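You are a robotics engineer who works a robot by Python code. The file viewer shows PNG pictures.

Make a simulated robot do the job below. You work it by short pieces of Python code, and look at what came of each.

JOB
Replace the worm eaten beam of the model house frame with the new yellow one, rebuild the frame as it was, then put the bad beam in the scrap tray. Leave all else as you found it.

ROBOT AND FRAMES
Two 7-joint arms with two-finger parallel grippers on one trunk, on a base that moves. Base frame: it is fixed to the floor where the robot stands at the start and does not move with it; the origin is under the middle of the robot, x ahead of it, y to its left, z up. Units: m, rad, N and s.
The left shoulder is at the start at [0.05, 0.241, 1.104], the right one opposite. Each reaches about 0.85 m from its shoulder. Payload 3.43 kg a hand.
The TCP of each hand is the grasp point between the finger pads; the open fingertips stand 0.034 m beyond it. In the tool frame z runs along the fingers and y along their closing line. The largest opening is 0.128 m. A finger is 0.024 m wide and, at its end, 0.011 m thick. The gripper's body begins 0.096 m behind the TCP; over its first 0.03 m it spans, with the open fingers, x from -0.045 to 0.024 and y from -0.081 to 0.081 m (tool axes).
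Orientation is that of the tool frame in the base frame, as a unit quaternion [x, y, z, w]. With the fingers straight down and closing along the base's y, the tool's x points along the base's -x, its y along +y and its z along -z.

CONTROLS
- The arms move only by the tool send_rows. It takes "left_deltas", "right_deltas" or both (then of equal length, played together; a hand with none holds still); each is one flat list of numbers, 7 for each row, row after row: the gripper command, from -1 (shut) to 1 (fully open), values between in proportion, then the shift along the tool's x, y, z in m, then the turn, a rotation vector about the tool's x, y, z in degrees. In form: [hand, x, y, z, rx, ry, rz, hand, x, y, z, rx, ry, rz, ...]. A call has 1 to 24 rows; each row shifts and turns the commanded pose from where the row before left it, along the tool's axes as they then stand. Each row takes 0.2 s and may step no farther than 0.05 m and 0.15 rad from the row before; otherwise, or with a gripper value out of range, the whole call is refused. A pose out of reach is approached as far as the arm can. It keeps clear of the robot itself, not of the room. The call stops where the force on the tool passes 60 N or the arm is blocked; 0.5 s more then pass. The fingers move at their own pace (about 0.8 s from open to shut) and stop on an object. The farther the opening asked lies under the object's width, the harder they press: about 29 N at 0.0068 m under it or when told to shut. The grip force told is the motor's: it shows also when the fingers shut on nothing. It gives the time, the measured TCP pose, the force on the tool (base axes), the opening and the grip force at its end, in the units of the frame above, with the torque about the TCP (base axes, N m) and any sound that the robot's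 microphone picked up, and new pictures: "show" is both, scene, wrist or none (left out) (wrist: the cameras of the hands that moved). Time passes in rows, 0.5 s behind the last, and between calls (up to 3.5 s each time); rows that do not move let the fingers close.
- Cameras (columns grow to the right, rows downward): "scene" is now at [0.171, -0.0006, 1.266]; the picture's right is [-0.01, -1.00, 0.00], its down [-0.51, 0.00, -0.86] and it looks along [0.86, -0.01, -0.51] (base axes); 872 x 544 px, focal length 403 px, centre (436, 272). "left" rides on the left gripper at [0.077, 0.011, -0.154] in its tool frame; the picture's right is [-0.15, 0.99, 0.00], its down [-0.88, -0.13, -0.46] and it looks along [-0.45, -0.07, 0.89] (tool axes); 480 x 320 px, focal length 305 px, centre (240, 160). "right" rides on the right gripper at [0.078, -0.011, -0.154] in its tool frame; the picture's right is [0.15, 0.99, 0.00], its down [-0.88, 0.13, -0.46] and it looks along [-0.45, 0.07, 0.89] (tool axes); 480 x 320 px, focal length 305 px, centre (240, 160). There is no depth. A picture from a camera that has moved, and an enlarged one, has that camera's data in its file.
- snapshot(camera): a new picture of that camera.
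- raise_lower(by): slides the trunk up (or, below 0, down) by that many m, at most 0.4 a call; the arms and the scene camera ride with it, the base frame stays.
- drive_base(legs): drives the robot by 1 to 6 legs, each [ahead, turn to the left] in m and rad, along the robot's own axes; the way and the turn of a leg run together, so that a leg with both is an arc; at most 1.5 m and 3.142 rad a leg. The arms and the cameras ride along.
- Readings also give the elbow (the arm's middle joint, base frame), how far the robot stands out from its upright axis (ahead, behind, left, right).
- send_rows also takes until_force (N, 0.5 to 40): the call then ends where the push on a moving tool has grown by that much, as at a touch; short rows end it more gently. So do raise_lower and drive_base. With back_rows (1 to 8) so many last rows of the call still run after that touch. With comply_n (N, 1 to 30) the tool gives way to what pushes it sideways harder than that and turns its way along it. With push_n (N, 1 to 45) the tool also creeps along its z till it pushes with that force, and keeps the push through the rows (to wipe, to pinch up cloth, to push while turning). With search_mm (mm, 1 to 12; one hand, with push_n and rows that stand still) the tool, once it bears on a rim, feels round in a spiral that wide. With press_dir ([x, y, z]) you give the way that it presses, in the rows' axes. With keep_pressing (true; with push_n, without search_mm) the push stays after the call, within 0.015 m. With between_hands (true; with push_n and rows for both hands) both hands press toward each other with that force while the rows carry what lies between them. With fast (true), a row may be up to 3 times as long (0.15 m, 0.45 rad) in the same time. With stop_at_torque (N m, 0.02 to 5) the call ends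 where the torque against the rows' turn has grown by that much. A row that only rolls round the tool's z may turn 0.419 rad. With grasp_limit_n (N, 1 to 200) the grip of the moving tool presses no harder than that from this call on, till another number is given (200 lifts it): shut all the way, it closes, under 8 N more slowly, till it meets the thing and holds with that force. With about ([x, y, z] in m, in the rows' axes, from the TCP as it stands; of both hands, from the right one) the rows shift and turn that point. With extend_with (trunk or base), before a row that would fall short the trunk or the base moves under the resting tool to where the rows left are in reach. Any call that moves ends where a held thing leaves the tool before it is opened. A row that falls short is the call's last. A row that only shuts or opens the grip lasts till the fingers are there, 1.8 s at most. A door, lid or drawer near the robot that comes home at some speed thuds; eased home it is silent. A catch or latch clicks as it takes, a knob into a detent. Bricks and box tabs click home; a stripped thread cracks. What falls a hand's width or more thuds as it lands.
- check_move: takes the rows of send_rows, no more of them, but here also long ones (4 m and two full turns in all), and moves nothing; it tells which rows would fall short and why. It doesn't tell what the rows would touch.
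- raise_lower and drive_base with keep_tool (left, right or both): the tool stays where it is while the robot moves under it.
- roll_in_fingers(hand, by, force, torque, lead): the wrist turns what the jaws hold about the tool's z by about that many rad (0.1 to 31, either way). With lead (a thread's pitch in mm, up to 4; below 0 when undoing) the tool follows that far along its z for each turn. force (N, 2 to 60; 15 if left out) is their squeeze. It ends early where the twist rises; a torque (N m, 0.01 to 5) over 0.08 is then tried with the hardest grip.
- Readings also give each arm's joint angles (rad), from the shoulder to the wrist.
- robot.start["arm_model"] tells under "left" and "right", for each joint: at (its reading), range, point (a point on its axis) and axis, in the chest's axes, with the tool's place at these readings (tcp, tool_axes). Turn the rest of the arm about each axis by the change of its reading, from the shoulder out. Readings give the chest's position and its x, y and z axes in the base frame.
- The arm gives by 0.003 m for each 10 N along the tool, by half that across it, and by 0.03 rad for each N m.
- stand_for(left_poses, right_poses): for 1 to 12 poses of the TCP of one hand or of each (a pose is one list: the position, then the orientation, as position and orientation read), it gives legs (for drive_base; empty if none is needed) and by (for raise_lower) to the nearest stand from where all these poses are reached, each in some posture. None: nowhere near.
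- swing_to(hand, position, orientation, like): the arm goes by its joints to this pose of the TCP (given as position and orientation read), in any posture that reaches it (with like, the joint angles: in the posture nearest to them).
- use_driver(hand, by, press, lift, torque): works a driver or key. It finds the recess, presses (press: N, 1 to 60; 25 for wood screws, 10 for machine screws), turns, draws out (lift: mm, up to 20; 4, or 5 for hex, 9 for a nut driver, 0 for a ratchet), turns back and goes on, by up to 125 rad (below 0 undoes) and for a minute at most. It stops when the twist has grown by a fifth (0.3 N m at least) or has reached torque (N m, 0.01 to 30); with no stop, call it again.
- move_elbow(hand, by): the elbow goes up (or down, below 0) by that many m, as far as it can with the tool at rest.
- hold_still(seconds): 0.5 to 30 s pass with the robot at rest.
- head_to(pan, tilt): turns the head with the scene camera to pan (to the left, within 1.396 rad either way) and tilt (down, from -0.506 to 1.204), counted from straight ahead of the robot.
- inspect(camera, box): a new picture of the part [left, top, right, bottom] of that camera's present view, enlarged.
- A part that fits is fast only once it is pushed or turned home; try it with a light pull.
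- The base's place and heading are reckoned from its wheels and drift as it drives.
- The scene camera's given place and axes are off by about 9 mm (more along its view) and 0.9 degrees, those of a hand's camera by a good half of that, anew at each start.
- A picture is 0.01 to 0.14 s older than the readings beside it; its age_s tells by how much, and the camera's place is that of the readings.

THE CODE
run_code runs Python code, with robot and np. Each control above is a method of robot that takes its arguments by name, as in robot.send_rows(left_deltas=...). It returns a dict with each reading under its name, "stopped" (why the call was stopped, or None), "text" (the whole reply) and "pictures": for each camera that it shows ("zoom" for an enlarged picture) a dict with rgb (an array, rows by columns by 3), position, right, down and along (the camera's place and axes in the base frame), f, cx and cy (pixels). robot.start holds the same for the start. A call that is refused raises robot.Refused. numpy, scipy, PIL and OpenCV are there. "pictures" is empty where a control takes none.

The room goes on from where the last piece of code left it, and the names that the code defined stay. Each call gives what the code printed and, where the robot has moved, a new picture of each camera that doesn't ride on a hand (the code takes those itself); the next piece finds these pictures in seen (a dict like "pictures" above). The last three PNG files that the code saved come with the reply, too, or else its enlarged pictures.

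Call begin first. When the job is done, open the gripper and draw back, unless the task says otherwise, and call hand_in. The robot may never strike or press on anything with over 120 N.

Request:
begin()

```text
The code runs in /workdir/runs/start0.
clock: 0.0
left_position: [0.4042, 0.1744, 1.1512]
left_orientation: [0.0, 1.0, 0.0, 0.001]
left_ft_force: [-0.4, -0.3, 0.0]
left_moment: [0.01, 0.0, 0.0]
left_opening: 0.1279
left_grip_force: 0.1
left_joint angles: [2.152, 0.621, -1.438, 1.576, -1.054, 2.011, -2.035]
left_elbow: [0.2699, 0.4069, 1.2486]
right_position: [0.3398, -0.1537, 1.0933]
right_orientation: [0.0, 1.0, 0.001, 0.0]
right_ft_force: [-1.1, -0.9, 1.0]
right_moment: [0.0, 0.02, -0.03]
right_opening: 0.128
right_grip_force: 0.1
right_joint angles: [1.894, 0.663, -1.162, 1.944, -1.068, 2.011, -1.691]
right_elbow: [0.2905, -0.4139, 1.1913]
trunk travel left (down, up): [-0.275, 0.126]
robot x, y, heading: [-0.001, 0.002, -0.0]
stands out: [0.45, 0.28, 0.471, 0.485]
chest position: [0.0006, -0.0005, 1.1038]
chest axes: [[1.0, 0.0, 0.0], [0.0, 1.0, 0.0], [0.0, 0.0, 1.0]]
head pan, tilt: [-0.007, 0.541]
at 0 s; pictures: scene
```

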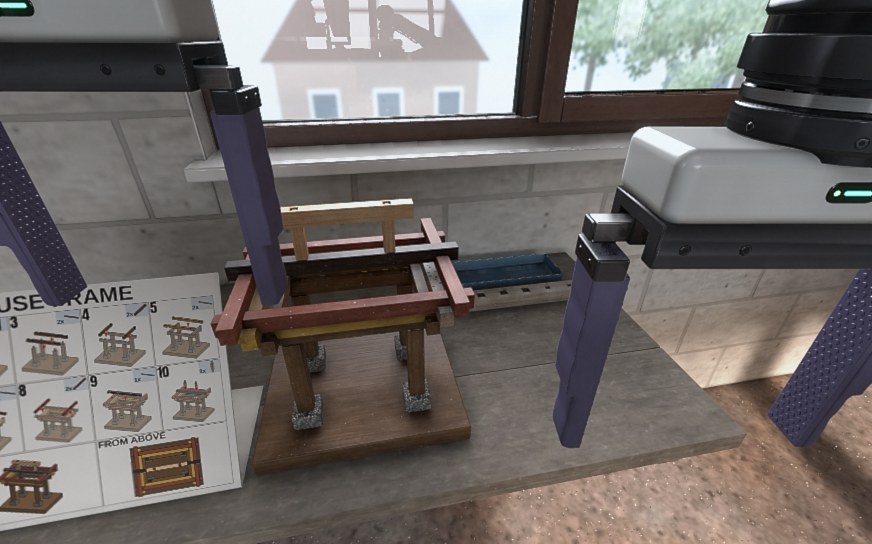

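```python
print(robot.start.keys())
print(robot.start['arm_model'])
from PIL import Image
r=robot.inspect(camera='scene', box=[200,180,500,480])
print(r['text'])
Image.fromarray(r['pictures']['zoom']['rgb']).save('a.png')
r=robot.snapshot(camera='left'); Image.fromarray(r['pictures']['left']['rgb']).save('l.png')
r=robot.snapshot(camera='right'); Image.fromarray(r['pictures']['right']['rgb']).save('r.png')
print(r['text'])
```

```text
dict_keys(['stopped', 'text', 'clock', 'left_position', 'left_orientation', 'left_ft_force', 'left_moment', 'left_opening', 'left_grip_force', 'left_joint angles', 'left_elbow', 'right_position', 'right_orientation', 'right_ft_force', 'right_moment', 'right_opening', 'right_grip_force', 'right_joint angles', 'right_elbow', 'trunk travel left (down, up)', 'robot x, y, heading', 'stands out', 'chest position', 'chest axes', 'head pan, tilt', 'pictures', 'arm_model'])
{'left': {'at': [2.15164, 0.62221, -1.43745, 1.57673, -1.05383, 2.00992, -2.03575], 'range': [[-1.15192, 2.96706], [-0.40143, 2.56563], [-2.56563, 2.56563], [0.03491, 2.51327], [-2.86234, 2.86234], [-2.00713, 2.00713], [-3.00197, 3.00197]], 'point': [[0.05, 0.1767, 0.0], [0.05, 0.2411, 0.0], [0.1132, 0.2953, 0.0415], [0.2688, 0.4057, 0.1468], [0.3214, 0.3396, 0.1966], [0.4042, 0.1746, 0.2834], [0.4043, 0.1746, 0.2284]], 'axis': [[0.0, -1.0, 0.0], [-0.5488, 0.0, 0.836], [-0.6794, -0.5828, -0.4459], [0.6087, -0.1081, -0.786], [-0.4058, 0.8089, -0.4255], [0.8935, 0.449, 0.0013], [-0.0013, -0.0003, 1.0]], 'slides': [False, False, False, False, False, False, False], 'tcp': [0.4045, 0.1747, 0.0474], 'tool_axes': [[-1.0, -0.0007, -0.0013], [-0.0007, 1.0, 0.0003], [0.0013, 0.0003, -1.0]]}, 'right': {'at': [1.89368, 0.66235, -1.16204, 1.9436, -1.06867, 2.00992, -1.69157], 'range': [[-1.15192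, 2.96706], [-0.40143, 2.56563], [-2.56563, 2.56563], [0.03491, 2.51327], [-2.86234, 2.86234], [-2.00713, 2.00713], [-3.00197, 3.00197]], 'point': [[0.05, -0.1768, 0.0], [0.05, -0.2412, 0.0], [0.1195, -0.2983, 0.0233], [0.29, -0.4173, 0.0887], [0.3173, -0.3373, 0.1383], [0.3395, -0.1542, 0.2254], [0.3395, -0.1541, 0.1704]], 'axis': [[0.0, -1.0, 0.0], [0.3173, 0.0, -0.9483], [0.7478, -0.615, 0.2502], [-0.5229, -0.3134, 0.7927], [0.1087, 0.8978, 0.4267], [-0.9927, 0.1203, -0.0002], [0.0004, 0.0016, -1.0]], 'slides': [False, False, False, False, False, False, False], 'tcp': [0.3396, -0.1538, -0.0106], 'tool_axes': [[-1.0, -0.0002, -0.0004], [-0.0002, 1.0, 0.0016], [0.0004, 0.0016, -1.0]]}}
1.81 times; it has an f, cx and cy of its own
taken
at 0 s; pictures: a.png, l.png, r.png
```

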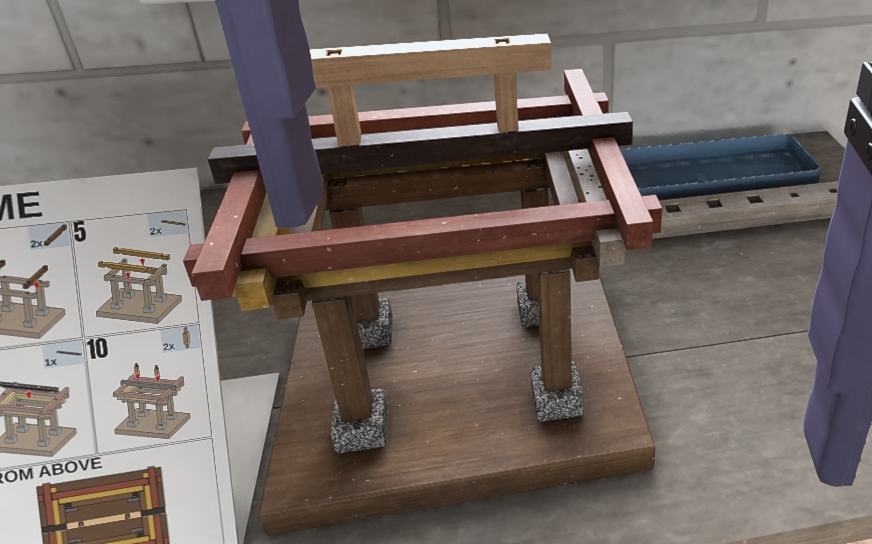

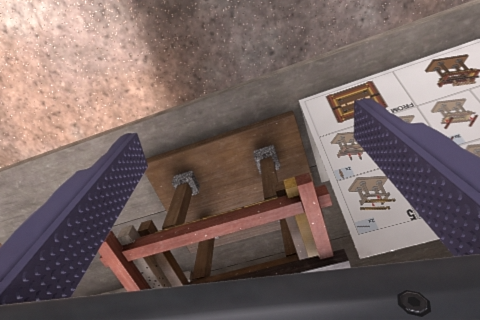

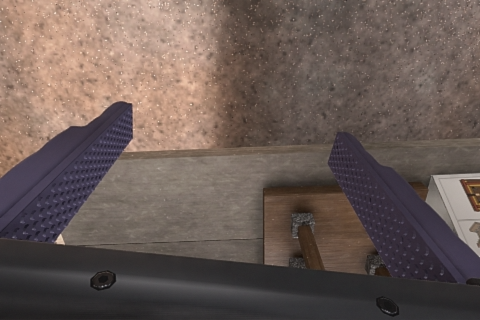

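```python
from scipy.spatial.transform import Rotation as Rot
import cv2, json
np.set_printoptions(precision=4, suppress=True, linewidth=160)
S={'last':robot.start}
GR={'left':1.0,'right':1.0}
def upd(r):
    if 'left_position' in r: S['last']=r
    return r
def pose(h):
    r=S['last']; return np.array(r[h+'_position']), Rot.from_quat(r[h+'_orientation'])
def brief(r,h=None):
    for hh in ([h] if h else ['left','right']):
        print(hh,'p',r[hh+'_position'],'q',r[hh+'_orientation'],'F',r[hh+'_ft_force'],'M',r[hh+'_moment'],'open',r[hh+'_opening'],'gf',r[hh+'_grip_force'])
    print('stopped:',r['stopped'],'clock',r['clock'])
def mkrows(p0,R0,p1,R1,g,step=0.04,astep=0.12,n=None):
    p0=np.array(p0,float);p1=np.array(p1,float)
    rv=(R0.inv()*R1).as_rotvec()
    if n is None: n=max(1,int(np.ceil(np.linalg.norm(p1-p0)/step-1e-9)),int(np.ceil(np.linalg.norm(rv)/astep-1e-9)))
    rows=[]
    for i in range(n):
        Ri=R0*Rot.from_rotvec(rv*i/n)
        d=Ri.inv().apply((p1-p0)/n)
        rows.append([g,*d,*np.degrees(rv/n)])
    return rows
def flat(rows): return [float(x) for r in rows for x in r]
def move(h,p=None,R=None,g=None,step=0.04,astep=0.12,quiet=False,**kw):
    p0,R0=pose(h)
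    if p is None:p=p0
    if R is None:R=R0
    if g is not None: GR[h]=g
    rows=mkrows(p0,R0,p,R,GR[h],step,astep)
    for i in range(0,len(rows),24):
        r=upd(robot.send_rows(**{h+'_deltas':flat(rows[i:i+24])},**kw))
        if r['stopped']: break
    if not quiet: brief(r,h)
    return r
def save(pic,name): Image.fromarray(pic['rgb']).save(name)
RD=Rot.from_quat([0,1,0,0])
def Rz(deg): return Rot.from_euler('z',deg,degrees=True)
r=move('left',[0.33,0.42,1.17])
r=move('right',[0.30,-0.42,1.17])
for i,(pan,tilt) in enumerate([(0.7,0.65),(-0.7,0.65),(0,0.62)]):
    r=upd(robot.head_to(pan=pan,tilt=tilt)); save(r['pictures']['scene'],f'h{i}.png')
print(r['text'])
```

```text
left p [0.3399, 0.398, 1.1688] q [0.0, 1.0, -0.002, 0.002] F [0.4, -0.1, 0.4] M [0.0, 0.01, 0.04] open 0.1279 gf 0.1
stopped: None clock 1.9
right p [0.312, -0.364, 1.1522] q [0.0, 1.0, 0.003, 0.001] F [0.4, -0.7, -0.3] M [0.02, 0.01, 0.01] open 0.128 gf 0.0
stopped: None clock 3.5
clock: 8.3
left_position: [0.3389, 0.3966, 1.1666]
left_orientation: [0.0, 1.0, 0.0, 0.001]
left_ft_force: [0.2, -0.4, 0.6]
left_moment: [-0.03, 0.02, 0.0]
left_opening: 0.1279
left_grip_force: 0.1
left_joint angles: [2.958, 1.047, -2.37, 1.641, -0.955, 2.012, -2.674]
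left_elbow: [0.0928, 0.5034, 1.2649]
right_position: [0.3124, -0.3644, 1.1521]
right_orientation: [-0.001, 1.0, 0.001, 0.0]
right_ft_force: [0.3, -0.5, 0.4]
right_moment: [-0.02, -0.01, -0.04]
right_opening: 0.128
right_grip_force: 0.1
right_joint angles: [2.955, 1.115, -2.276, 1.82, -0.908, 2.012, -2.492]
right_elbow: [0.0881, -0.5141, 1.2473]
trunk travel left (down, up): [-0.275, 0.126]
robot x, y, heading: [-0.001, 0.002, -0.0]
stands out: [0.386, 0.28, 0.573, 0.584]
chest position: [-0.001, -0.0011, 1.1043]
chest axes: [[1.0, 0.0, 0.0], [0.0, 1.0, 0.0], [0.0, 0.0, 1.0]]
head pan, tilt: [0.0, 0.621]
at 8 s; pictures: scene, h0.png, h1.png, h2.png
```

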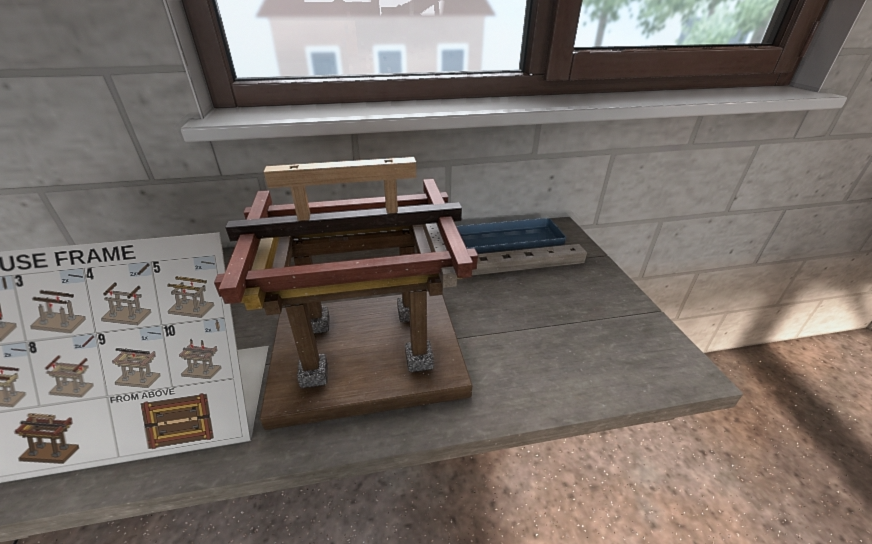

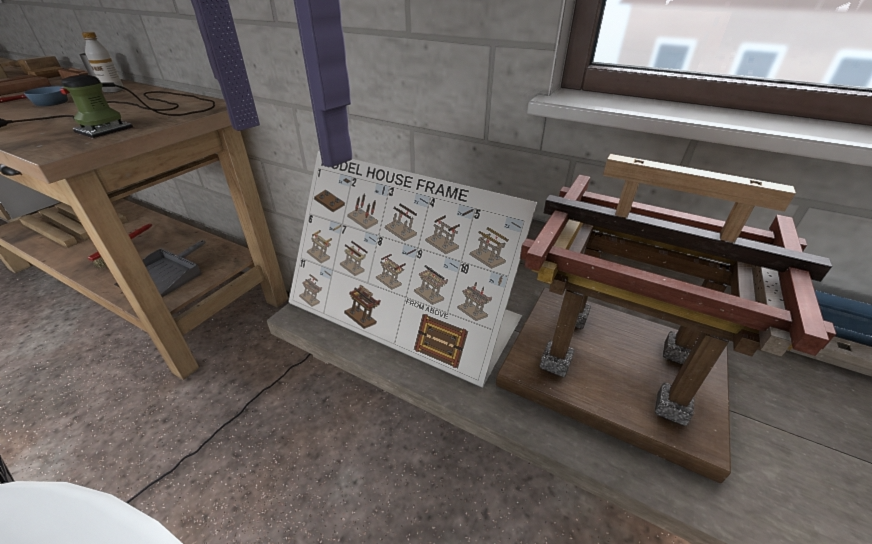

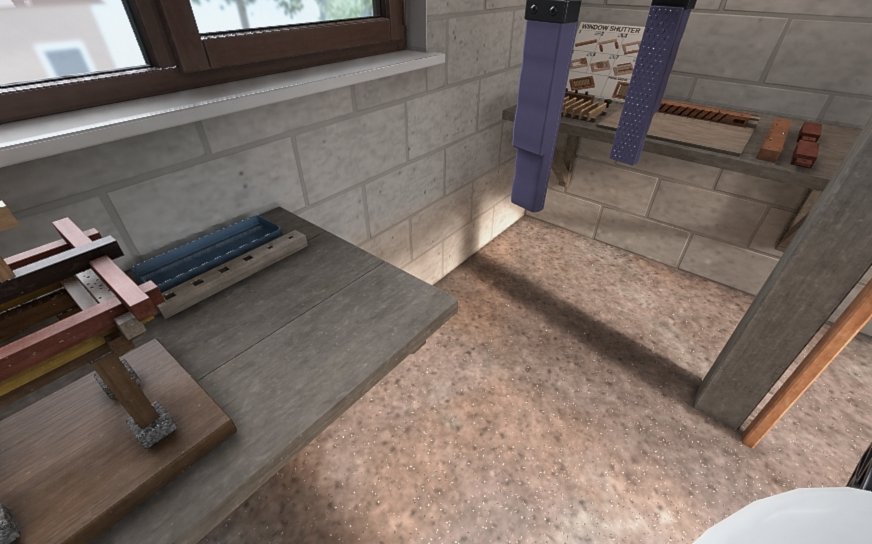

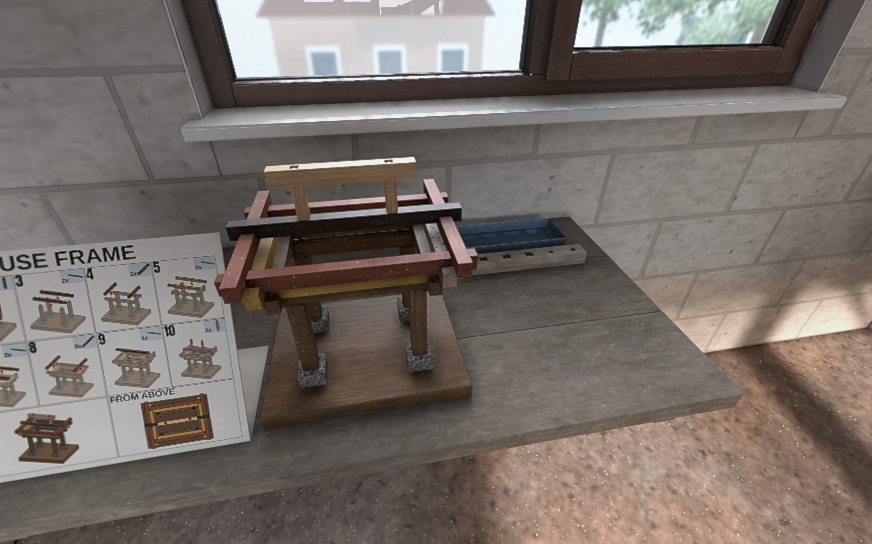

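```python
def zoom(box,name,cam='scene'):
    r=robot.inspect(camera=cam,box=[int(b) for b in box]); save(r['pictures']['zoom'],name); return r['pictures']['zoom']
r=upd(robot.head_to(pan=0.65,tilt=0.65))
zoom([280,150,420,260],'a.png'); zoom([380,180,540,290],'b.png'); zoom([270,230,510,400],'c.png')
```

```text
at 10 s; pictures: scene, a.png, b.png, c.png
```

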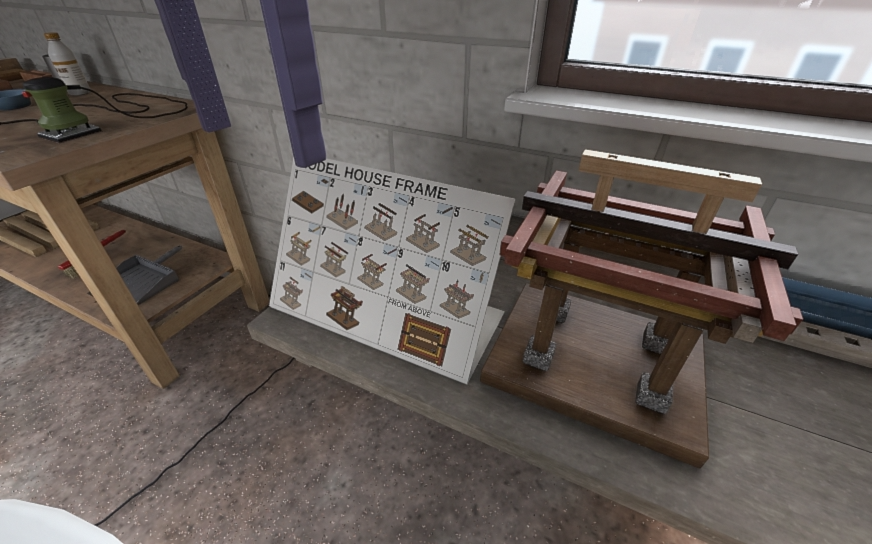

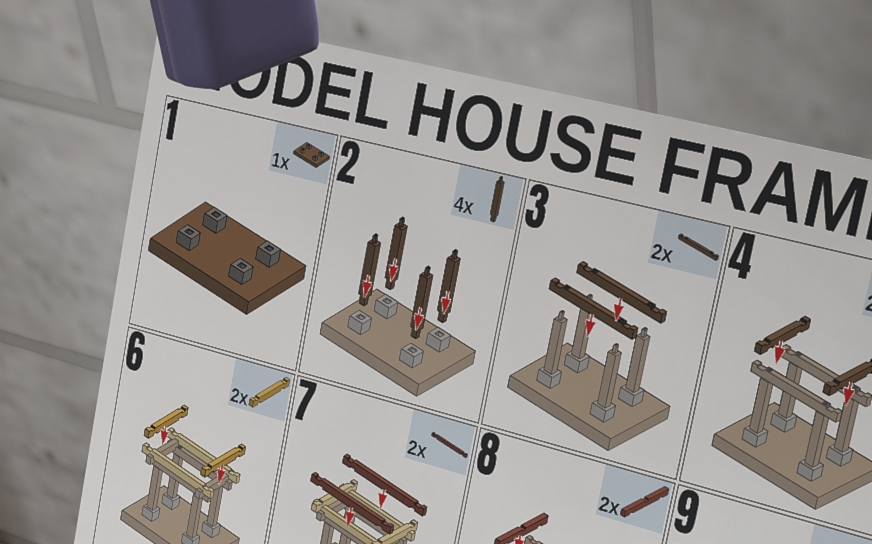

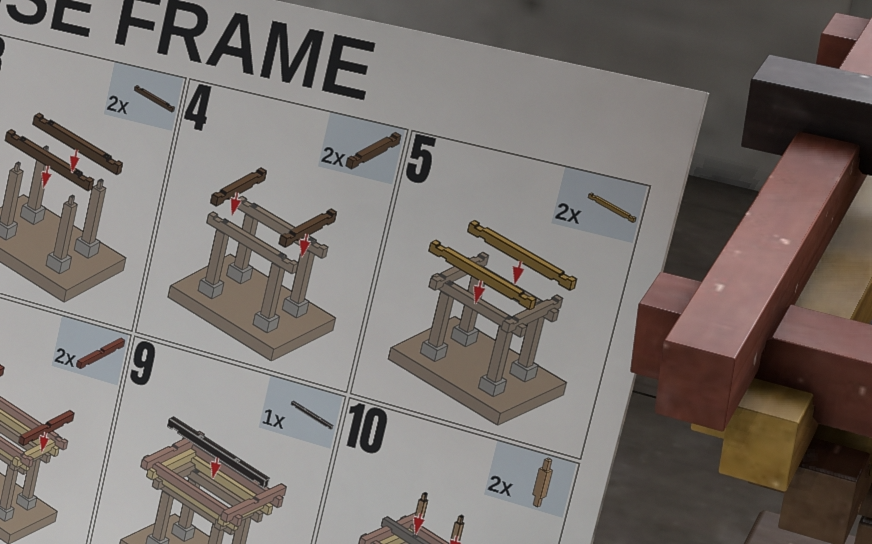

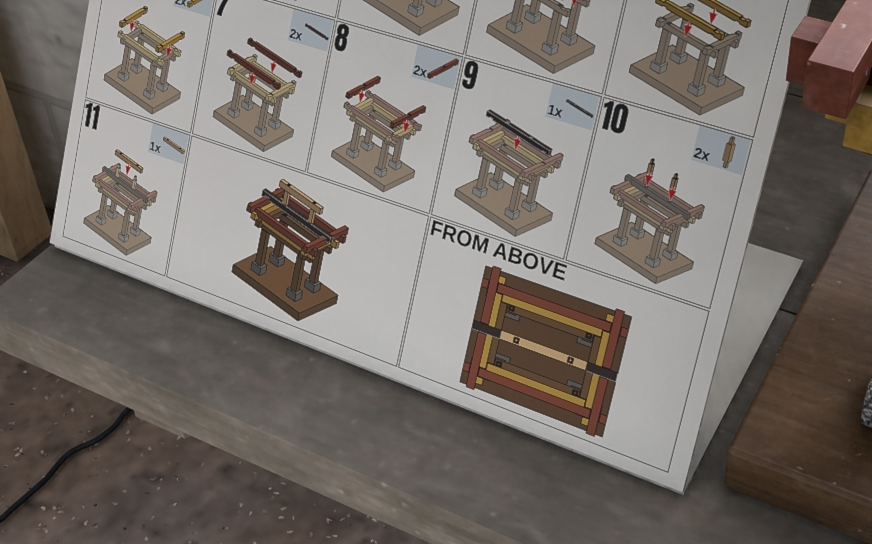

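```python
zoom([280,205,370,285],'a.png'); zoom([345,235,440,315],'b.png'); zoom([385,255,495,370],'c.png')
```

```text
at 10 s; pictures: a.png, b.png, c.png
```

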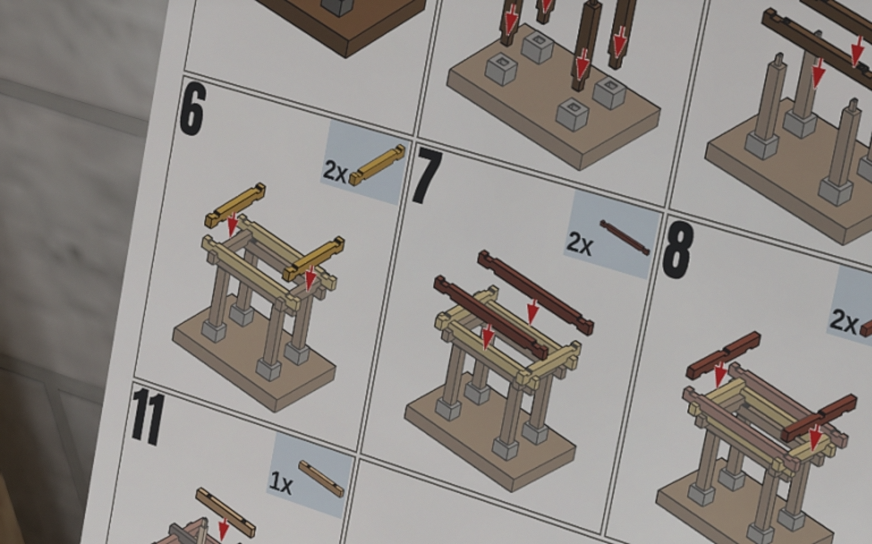

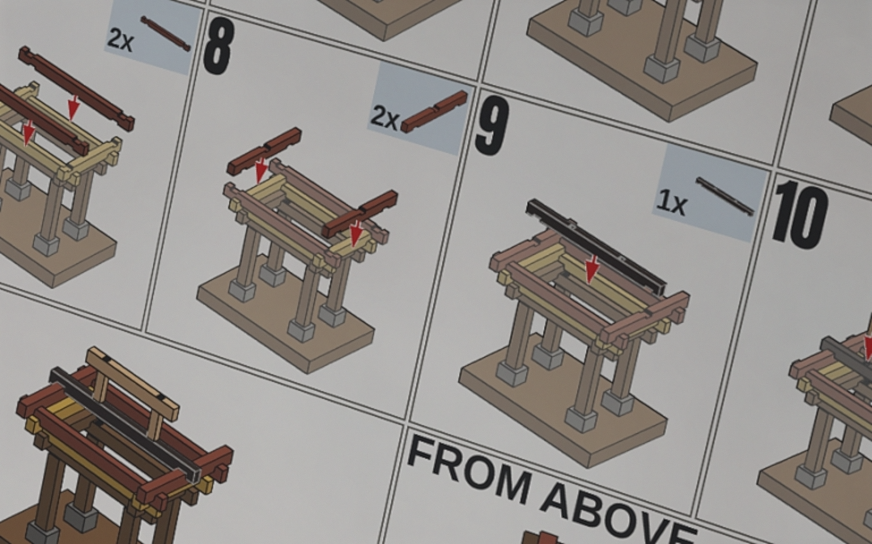

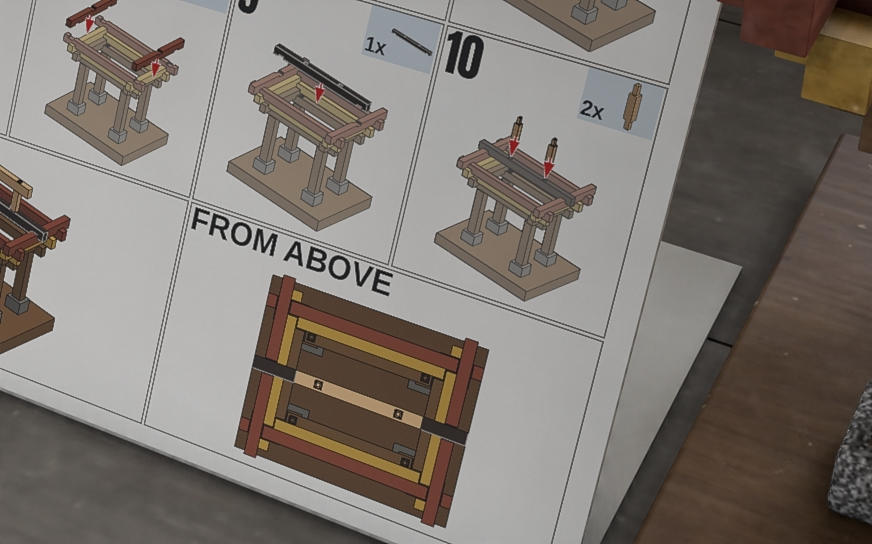

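```python
r=upd(robot.head_to(pan=0.0,tilt=0.62))
P0=r['pictures']['scene']; print({k:v for k,v in P0.items() if k!='rgb'})
zoom([210,145,360,330],'a.png'); zoom([345,145,495,310],'b.png'); zoom([440,195,620,300],'c.png')
```

```text
{'position': array([0.1681, 0.    , 1.2574]), 'right': array([-0.0004, -1.    ,  0.    ]), 'down': array([-0.5811,  0.0002, -0.8138]), 'along': array([ 0.8138, -0.0003, -0.5811]), 'f': 403.1, 'cx': 436.0, 'cy': 272.0, 'age_s': 0.02}
at 11 s; pictures: scene, a.png, b.png, c.png
```

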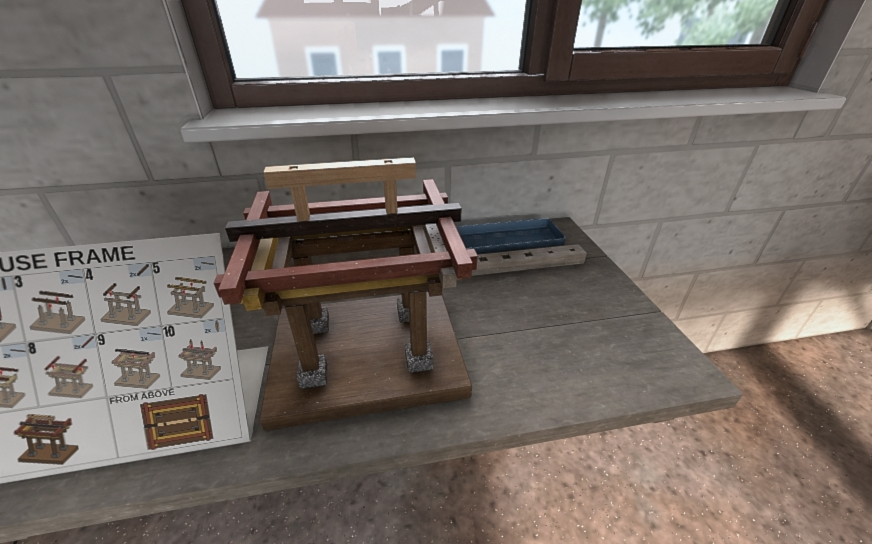

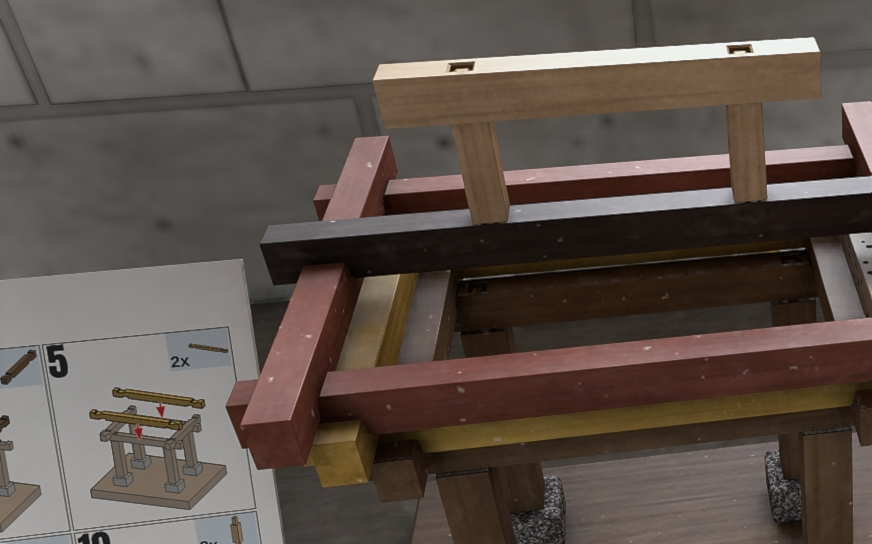

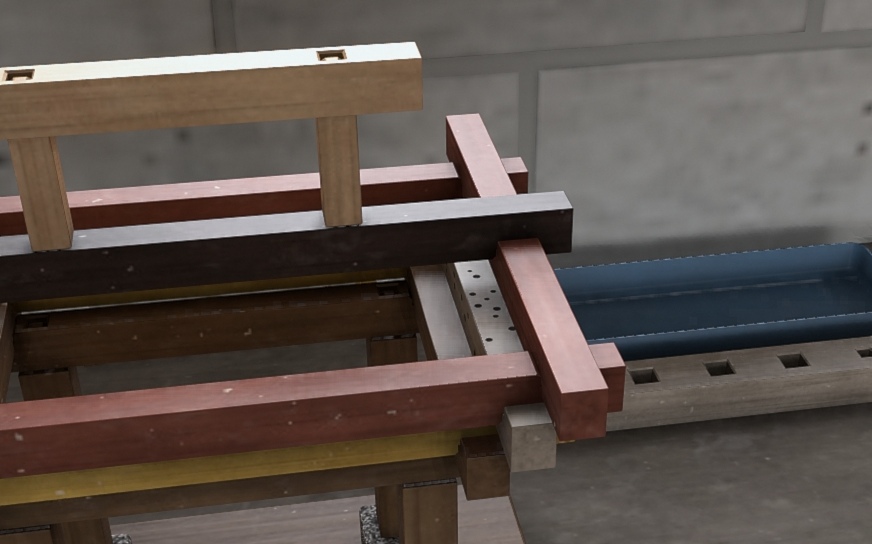

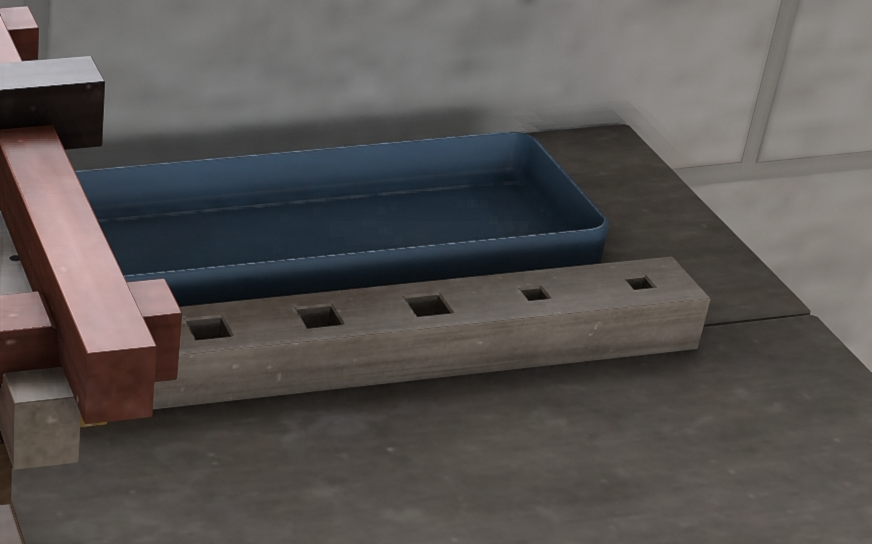

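```python
PICS={}
PICS['s0']=P0
r=upd(robot.raise_lower(by=0.12)); print(r['text'])
r=upd(robot.head_to(pan=0.0,tilt=0.75)); PICS['s1']=r['pictures']['scene']
zoom([210,130,620,430],'a.png')
```

```text
clock: 13.2
left_position: [0.3399, 0.3963, 1.2863]
left_orientation: [-0.001, 1.0, 0.0, 0.001]
left_ft_force: [-0.6, -0.6, 0.7]
left_moment: [0.01, 0.02, 0.02]
left_opening: 0.1279
left_grip_force: 0.1
left_joint angles: [2.962, 1.049, -2.377, 1.644, -0.955, 2.009, -2.674]
left_elbow: [0.0917, 0.5024, 1.3854]
right_position: [0.3119, -0.3645, 1.272]
right_orientation: [-0.001, 1.0, 0.001, 0.0]
right_ft_force: [-0.2, 0.1, 0.8]
right_moment: [0.01, -0.01, 0.02]
right_opening: 0.128
right_grip_force: 0.0
right_joint angles: [2.964, 1.115, -2.286, 1.824, -0.908, 2.007, -2.494]
right_elbow: [0.0892, -0.5144, 1.3707]
trunk travel left (down, up): [-0.395, 0.006]
robot x, y, heading: [-0.001, 0.002, -0.0]
stands out: [0.386, 0.28, 0.573, 0.584]
chest position: [-0.0002, -0.0011, 1.2239]
chest axes: [[1.0, 0.0, -0.0002], [0.0, 1.0, 0.0], [0.0002, 0.0, 1.0]]
head pan, tilt: [0.0, 0.62]
at 14 s; pictures: scene, a.png
```

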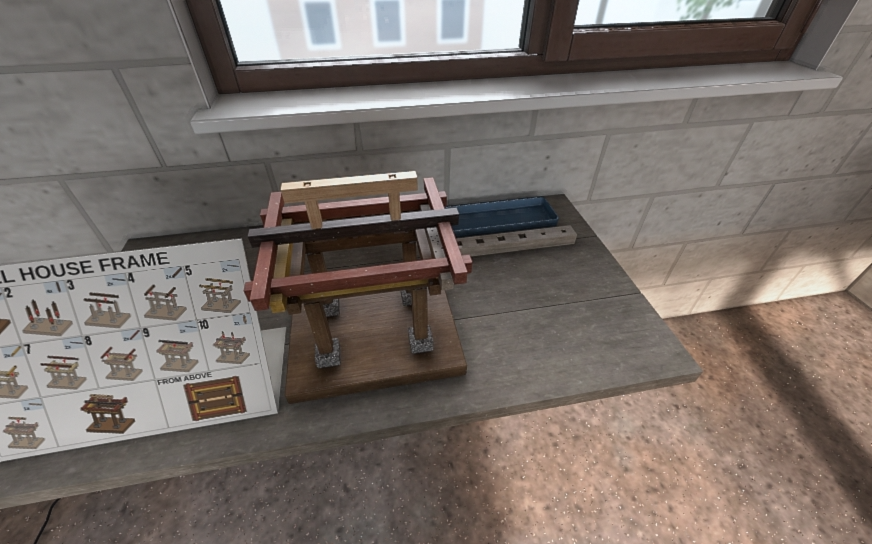

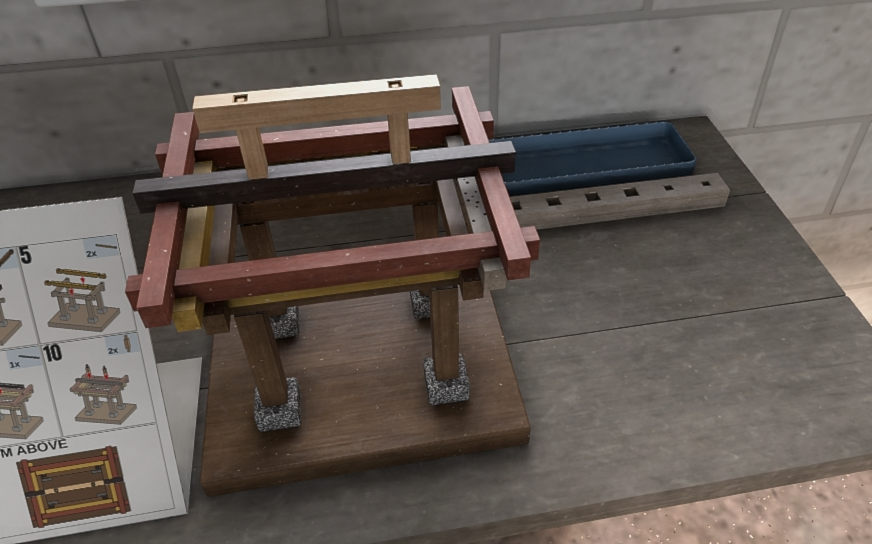

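```python
def ray(P,u,v):
    d=np.array(P['along'])+np.array(P['right'])*(u-P['cx'])/P['f']+np.array(P['down'])*(v-P['cy'])/P['f']
    return np.array(P['position']),d/np.linalg.norm(d)
def tri(*obs):
    A=np.zeros((3,3));b=np.zeros(3)
    for P,u,v in obs:
        o,d=ray(P,u,v);M=np.eye(3)-np.outer(d,d);A+=M;b+=M@o
    x=np.linalg.solve(A,b)
    return x,[round(float(np.linalg.norm(np.cross(x-ray(*o)[0],ray(*o)[1]))),4) for o in obs]
def onz(P,u,v,z):
    o,d=ray(P,u,v);return o+d*(z-o[2])/d[2]
def proj(P,x):
    d=np.array(x)-np.array(P['position']);z=d@np.array(P['along'])
    return np.array([P['cx']+P['f']*(d@np.array(P['right']))/z,P['cy']+P['f']*(d@np.array(P['down']))/z])
a,b=PICS['s0'],PICS['s1']
for n,p,q in [('ridge hole L',(293.5,167),(307.5,182.5)),('ridge hole R',(389,161.5),(392,175)),('table FR',(741,395),(700,372)),('table BR',(569,217),(565,194)),('base FL top',(261,421),(286,396)),('base FR top',(471,387),(466,367)),('red R front top',(471,263),(466.5,268)),('sill L',(182,129),(192,122)),('sheet TR',(219,234),(241,239)),('sheet BR',(250,441),(277,413)),('rack R',(587,251),(577,232))]:
    print(n,*tri((a,*p),(b,*q)))
```

```text
ridge hole L [0.6704 0.1835 1.0654] [0.0002, 0.0002]
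ridge hole R [0.6947 0.0638 1.0636] [0.0009, 0.0009]
table FR [ 0.579  -0.4879  0.7224] [0.0007, 0.0007]
table BR [ 1.2048 -0.3854  0.7113] [0.0018, 0.0018]
base FL top [0.53   0.2623 0.7245] [0.0002, 0.0002]
base FR top [ 0.5707 -0.0538  0.7522] [0.0002, 0.0002]
red R front top [ 0.6033 -0.0457  0.9611] [0.0002, 0.0002]
sill L [0.9771 0.4999 1.0255] [0.0004, 0.0004]
sheet TR [0.6583 0.3041 0.9727] [0.0005, 0.0005]
sheet BR [0.5078 0.2758 0.7072] [0.0008, 0.0008]
rack R [ 0.9828 -0.361   0.7376] [0.0009, 0.0009]
at 14 s; pictures: none, as the robot has not moved
```

```python
r=upd(robot.head_to(pan=0.0,tilt=1.2)); save(r['pictures']['scene'],'a.png')
r=upd(robot.head_to(pan=-0.9,tilt=1.0)); save(r['pictures']['scene'],'b.png')
r=upd(robot.head_to(pan=0.0,tilt=0.75))
RY=Rz(10)*RD
q=list(RY.as_quat())
ps=[[0.68,0.12,1.12]+q,[0.78,0.14,0.95]+q,[0.66,0.25,0.96]+q,[0.65,-0.3,0.72]+q,[0.85,-0.3,0.72]+q]
ps=[[float(x) for x in p] for p in ps]
print(robot.stand_for(right_poses=ps)['text'])
```

```text
legs: [[0.0, 0.244], [0.3092, 0.0], [0.0, 0.017]]
by: -0.1
at 19 s; pictures: scene, a.png, b.png
```

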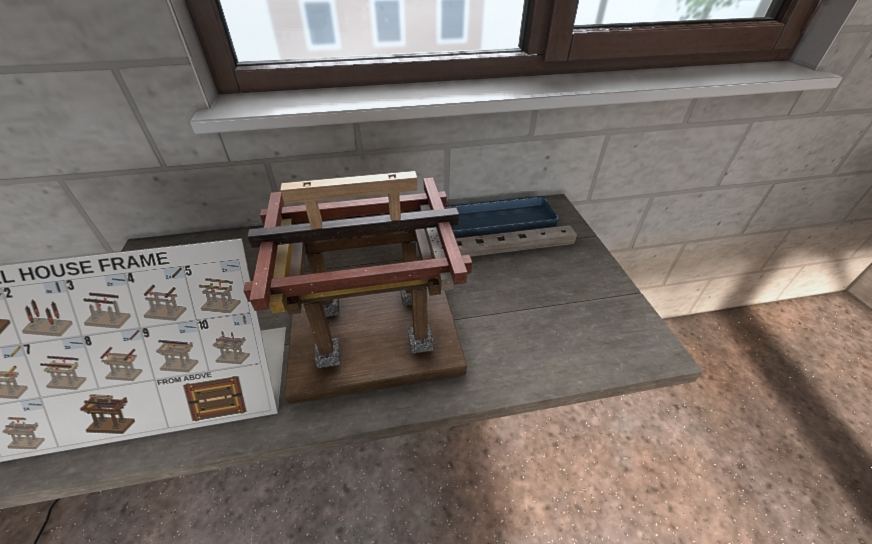

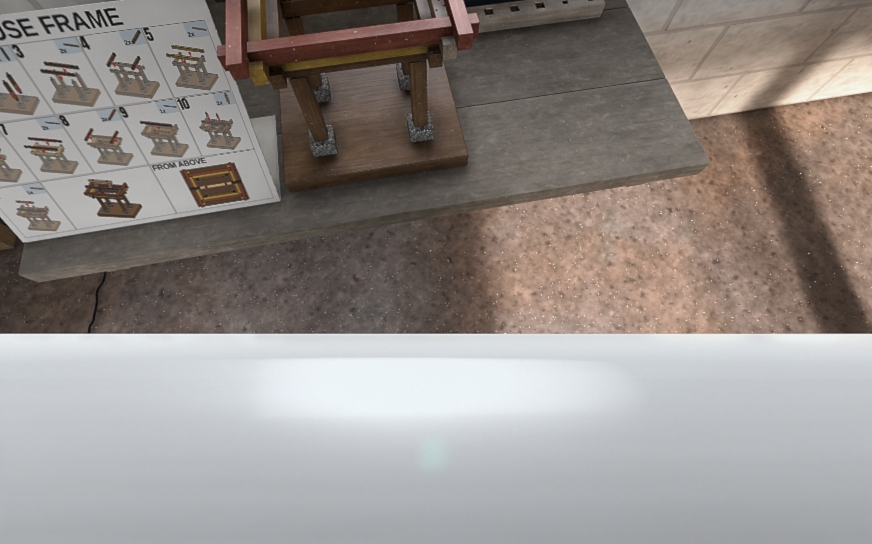

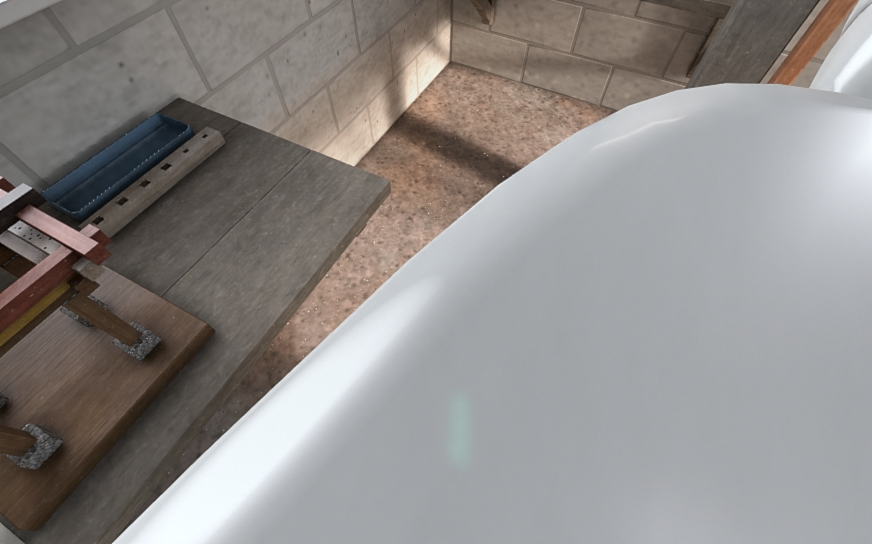

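```python
def Ry(deg): return Rot.from_euler('y',deg,degrees=True)
def Rx(deg): return Rot.from_euler('x',deg,degrees=True)
def snap(cam,name=None):
    p=robot.snapshot(camera=cam)['pictures'][cam]
    if name: save(p,name)
    return p
def big(p,name,k=2,flip=True):
    im=cv2.resize(p['rgb'],None,fx=k,fy=k,interpolation=cv2.INTER_CUBIC)
    if flip: im=im[::-1,::-1]
    Image.fromarray(im).save(name)
def chk(h,p,R,p0=None,R0=None):
    if p0 is None: p0,R0=pose(h)
    rows=mkrows(p0,R0,p,R,GR[h],n=1)
    return robot.check_move(**{h+'_deltas':flat(rows)})['text']
Rt=Rz(30)*Ry(-20)*RD
print(Rt.as_matrix())
print(chk('right',[0.66,-0.25,1.25],Rt))
r=move('right',[0.66,-0.25,1.25],Rt)
p=snap('right'); big(p,'a.png')
```

```text
[[-0.8138 -0.5     0.2962]
 [-0.4698  0.866   0.171 ]
 [-0.342   0.     -0.9397]]
right hand would fall short: row 1 (row 1: joint 7 at its end (1 is at the shoulder); short by 0.096 m and 0.157 rad; another posture of the arm reaches the last pose; with extend_with the robot looks for a place from which the rows are in reach)
right p [0.5691, -0.2778, 1.2565] q [-0.19, 0.973, 0.033, 0.126] F [-0.1, 1.0, -0.8] M [-0.02, 0.0, 0.03] open 0.128 gf 0.2
stopped: None clock 21.2
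at 21 s; pictures: scene, a.png
```

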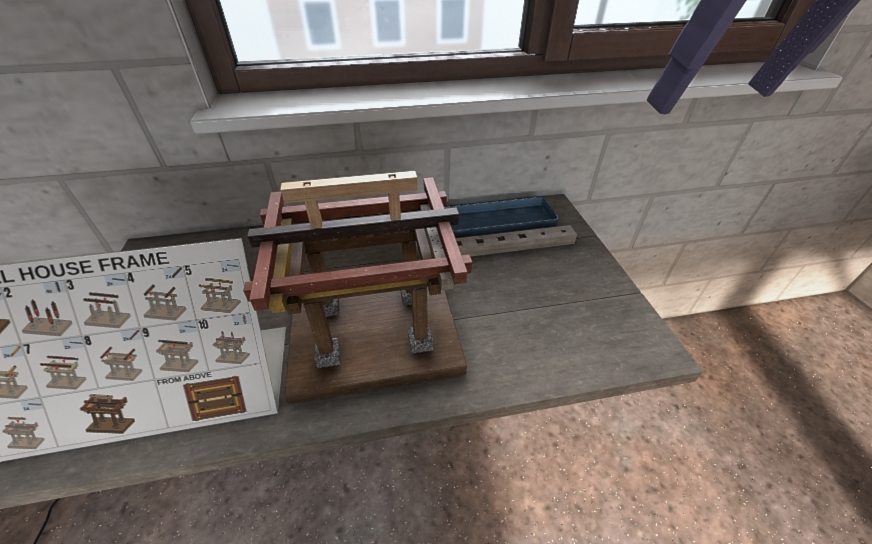

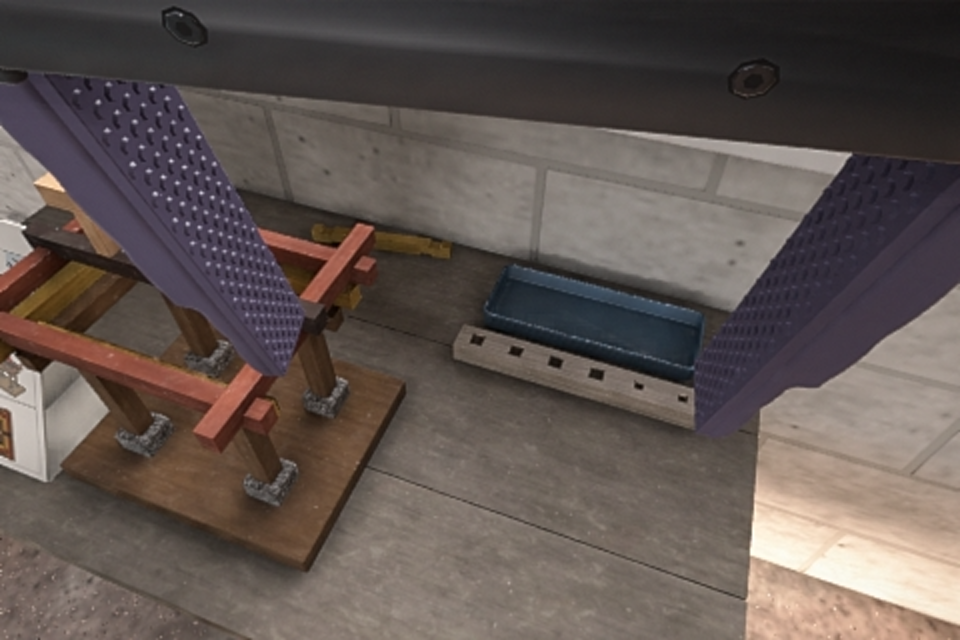

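```python
PICS['r0']=p
z=robot.inspect(camera='right',box=[225,165,345,245])['pictures']['zoom']; big(z,'a.png',k=1)
def ub(u,v,k=2): return (480-(u+0.5)/k, 320-(v+0.5)/k)
for n,u,v,zz in [('yel L',312,235,0.72),('yel R',450,250,0.72),('tray BL',508,266,0.745),('tray BR',703,312,0.745),('tray FL',485,308,0.745),('rackFL',455,358,0.71),('base BR',405,383,0.735),('base FR',305,570,0.71),('base FL',62,468,0.71),('wall',400,228,0.71),('wall',720,308,0.71)]:
    print(n,onz(p,*ub(u,v),zz))
for n,u,v in [('FR',700,372),('BR',565,194),('BL',127,238),('front',0,492),('front',400,421)]:
    print(n,onz(PICS['s1'],u,v,0.712))
a,b=PICS['s0'],PICS['s1']
for n,p1,q1 in [('sill L top front',(182,128),(192,121)),('sill L bot',(184,141),(195,133)),('sill R',(845,96),(842,76)),('sill back L',(213,110),(219,96))]:
    print(n,*tri((a,*p1),(b,*q1)))
AM=robot.start['arm_model']
def fk(h,q,full=False):
    m=AM[h];R=np.eye(3);t=np.zeros(3);pts=[];axs=[]
    for i in range(7):
        a=np.array(m['axis'][i]);a=a/np.linalg.norm(a);pt=np.array(m['point'][i])
        pts.append(R@pt+t);axs.append(R@a)
        Ri=Rot.from_rotvec(a*(q[i]-m['at'][i])).as_matrix()
        t=R@(pt-Ri@pt)+t;R=R@Ri
    P=R@np.array(m['tcp'])+t;Rt=R@np.array(m['tool_axes']).T
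    return (P,Rt,np.array(pts),np.array(axs)) if full else (P,Rt)
r=S['last']
for h in ['left','right']:
    P,Rt=fk(h,r[h+'_joint angles']);print(P+r['chest position'],r[h+'_position'],Rot.from_matrix(Rt).as_quat(),r[h+'_joint angles'])
```

```text
yel L [1.0103 0.288  0.72  ]
yel R [1.0999 0.0737 0.72  ]
tray BL [ 1.0922 -0.037   0.745 ]
tray BR [ 1.156  -0.3236  0.745 ]
tray FL [ 0.9971 -0.0512  0.745 ]
rackFL [ 0.9203 -0.0481  0.71  ]
base BR [ 0.8341 -0.0251  0.735 ]
base FR [ 0.5882 -0.0646  0.71  ]
base FL [0.5311 0.2649 0.71  ]
wall [1.1119 0.1827 0.71  ]
wall [ 1.2157 -0.3429  0.71  ]
FR [ 0.5863 -0.4954  0.712 ]
BR [ 1.2032 -0.3867  0.712 ]
BL [0.9917 0.8058 0.712 ]
front [0.3788 0.6531 0.712 ]
front [0.4901 0.061  0.712 ]
sill L top front [0.9781 0.4997 1.0271] [0.0004, 0.0004]
sill L bot [0.9767 0.5036 1.0021] [0.0001, 0.0001]
sill R [ 1.2693 -1.0489  1.0242] [0.0011, 0.0011]
sill back L [1.1191 0.501  1.0269] [0.0008, 0.0008]
[0.3396 0.3976 1.2866] [0.3396, 0.3966, 1.287] [0.0005 1.     0.0014 0.0005] [2.962, 1.045, -2.375, 1.641, -0.955, 2.011, -2.676]
[ 0.5704 -0.279   1.2563] [0.5691, -0.2778, 1.2565] [-0.1907  0.9729  0.0332  0.1268] [1.988, 0.665, -1.388, 1.122, -1.464, 1.843, -3.014]
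at 21 s; pictures: a.png
```

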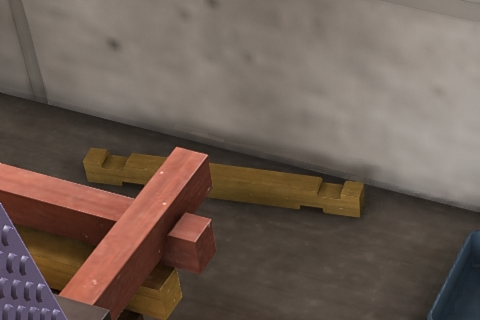

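```python
def ik(h,P,R,q0,iters=100,w=0.0,qpref=None):
    rg=np.array(AM[h]['range']);q=np.array(q0,float);Rm=R.as_matrix()
    for it in range(iters):
        p,Rt,pts,axs=fk(h,q,True)
        e=np.r_[P-p,0.3*Rot.from_matrix(Rm@Rt.T).as_rotvec()]
        if np.linalg.norm(e)<1e-5: break
        J=np.r_[np.cross(axs,p-pts).T,0.3*axs.T]
        dq=J.T@np.linalg.solve(J@J.T+1e-4*np.eye(6),e)
        n=np.abs(dq).max()
        if n>0.3: dq*=0.3/n
        q=np.clip(q+dq,rg[:,0]+0.02,rg[:,1]-0.02)
    return q,np.linalg.norm(e)
r=move('right',[0.52,-0.25,1.2],Rz(-60)*RD); print(r['right_joint angles'])
Rt=Rz(-190)*RD
r=move('right',[0.52,-0.25,1.2],Rz(-125)*RD)
r=move('right',[0.52,-0.25,1.2],Rt); print(r['right_joint angles'])
p=snap('right'); big(p,'a.png'); PICS['self']=p
```

```text
right p [0.5233, -0.253, 1.1991] q [0.501, 0.865, 0.002, -0.002] F [0.2, 0.2, 0.4] M [-0.03, -0.01, 0.02] open 0.128 gf 0.1
stopped: None clock 24.3
[2.059, 0.635, -1.689, 1.248, -1.243, 1.857, -1.454]
right p [0.5195, -0.2485, 1.1997] q [0.886, 0.463, -0.001, 0.003] F [-0.1, 0.1, -0.4] M [0.0, -0.02, 0.02] open 0.128 gf 0.1
stopped: None clock 26.6
right p [0.5189, -0.2515, 1.1994] q [0.996, -0.09, 0.001, 0.001] F [-0.1, 0.7, 0.5] M [0.03, -0.03, -0.02] open 0.128 gf 0.1
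stopped: None clock 29.0
[2.201, 0.609, -1.93, 1.267, -1.094, 1.745, 0.787]
at 29 s; pictures: scene, a.png
```

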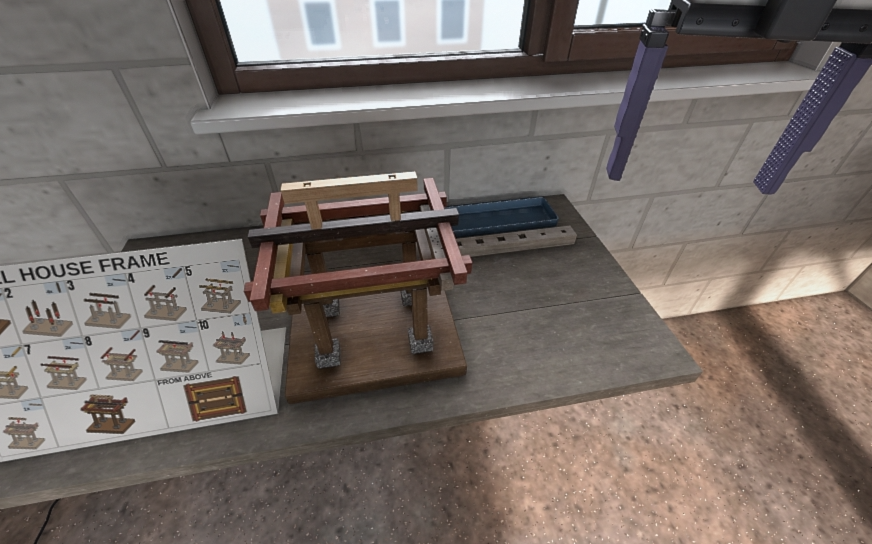

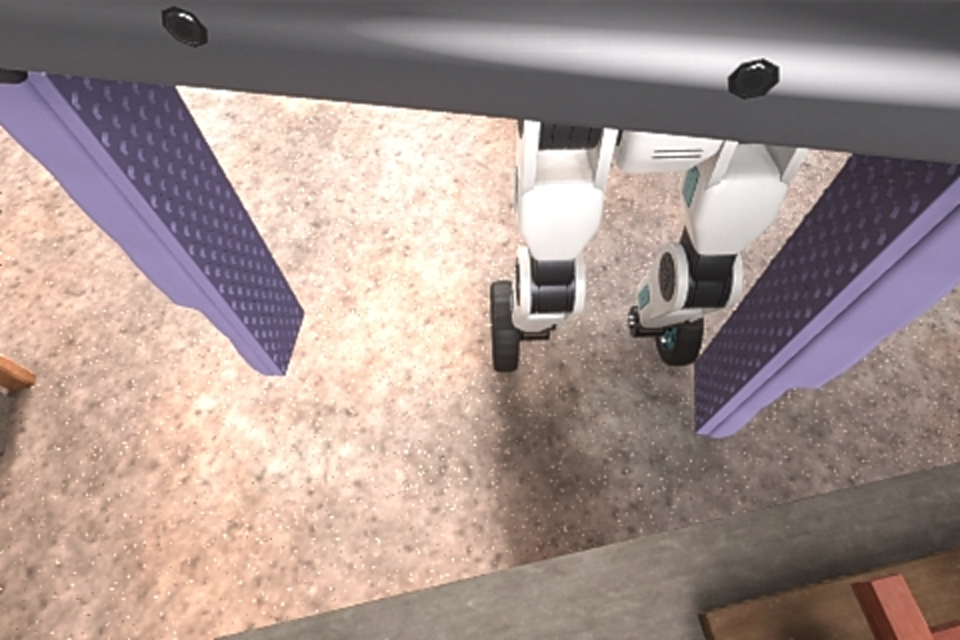

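```python
Rt=Rz(-235)*Ry(-25)*RD
print(chk('right',[0.36,-0.40,1.12],Rt))
r=move('right',[0.36,-0.40,1.12],Rt); print(r['right_joint angles'], r['stands out'])
p=snap('right'); big(p,'a.png'); PICS['self2']=p
```

```text
every row is in reach
right p [0.361, -0.3993, 1.1187] q [0.867, -0.447, -0.192, -0.104] F [0.4, 0.4, -0.2] M [-0.02, -0.03, 0.0] open 0.128 gf 0.0
stopped: None clock 31.0
[2.283, 1.316, -2.086, 1.6, -0.965, 1.873, 1.311] [0.477, 0.28, 0.572, 0.595]
at 31 s; pictures: scene, a.png
```

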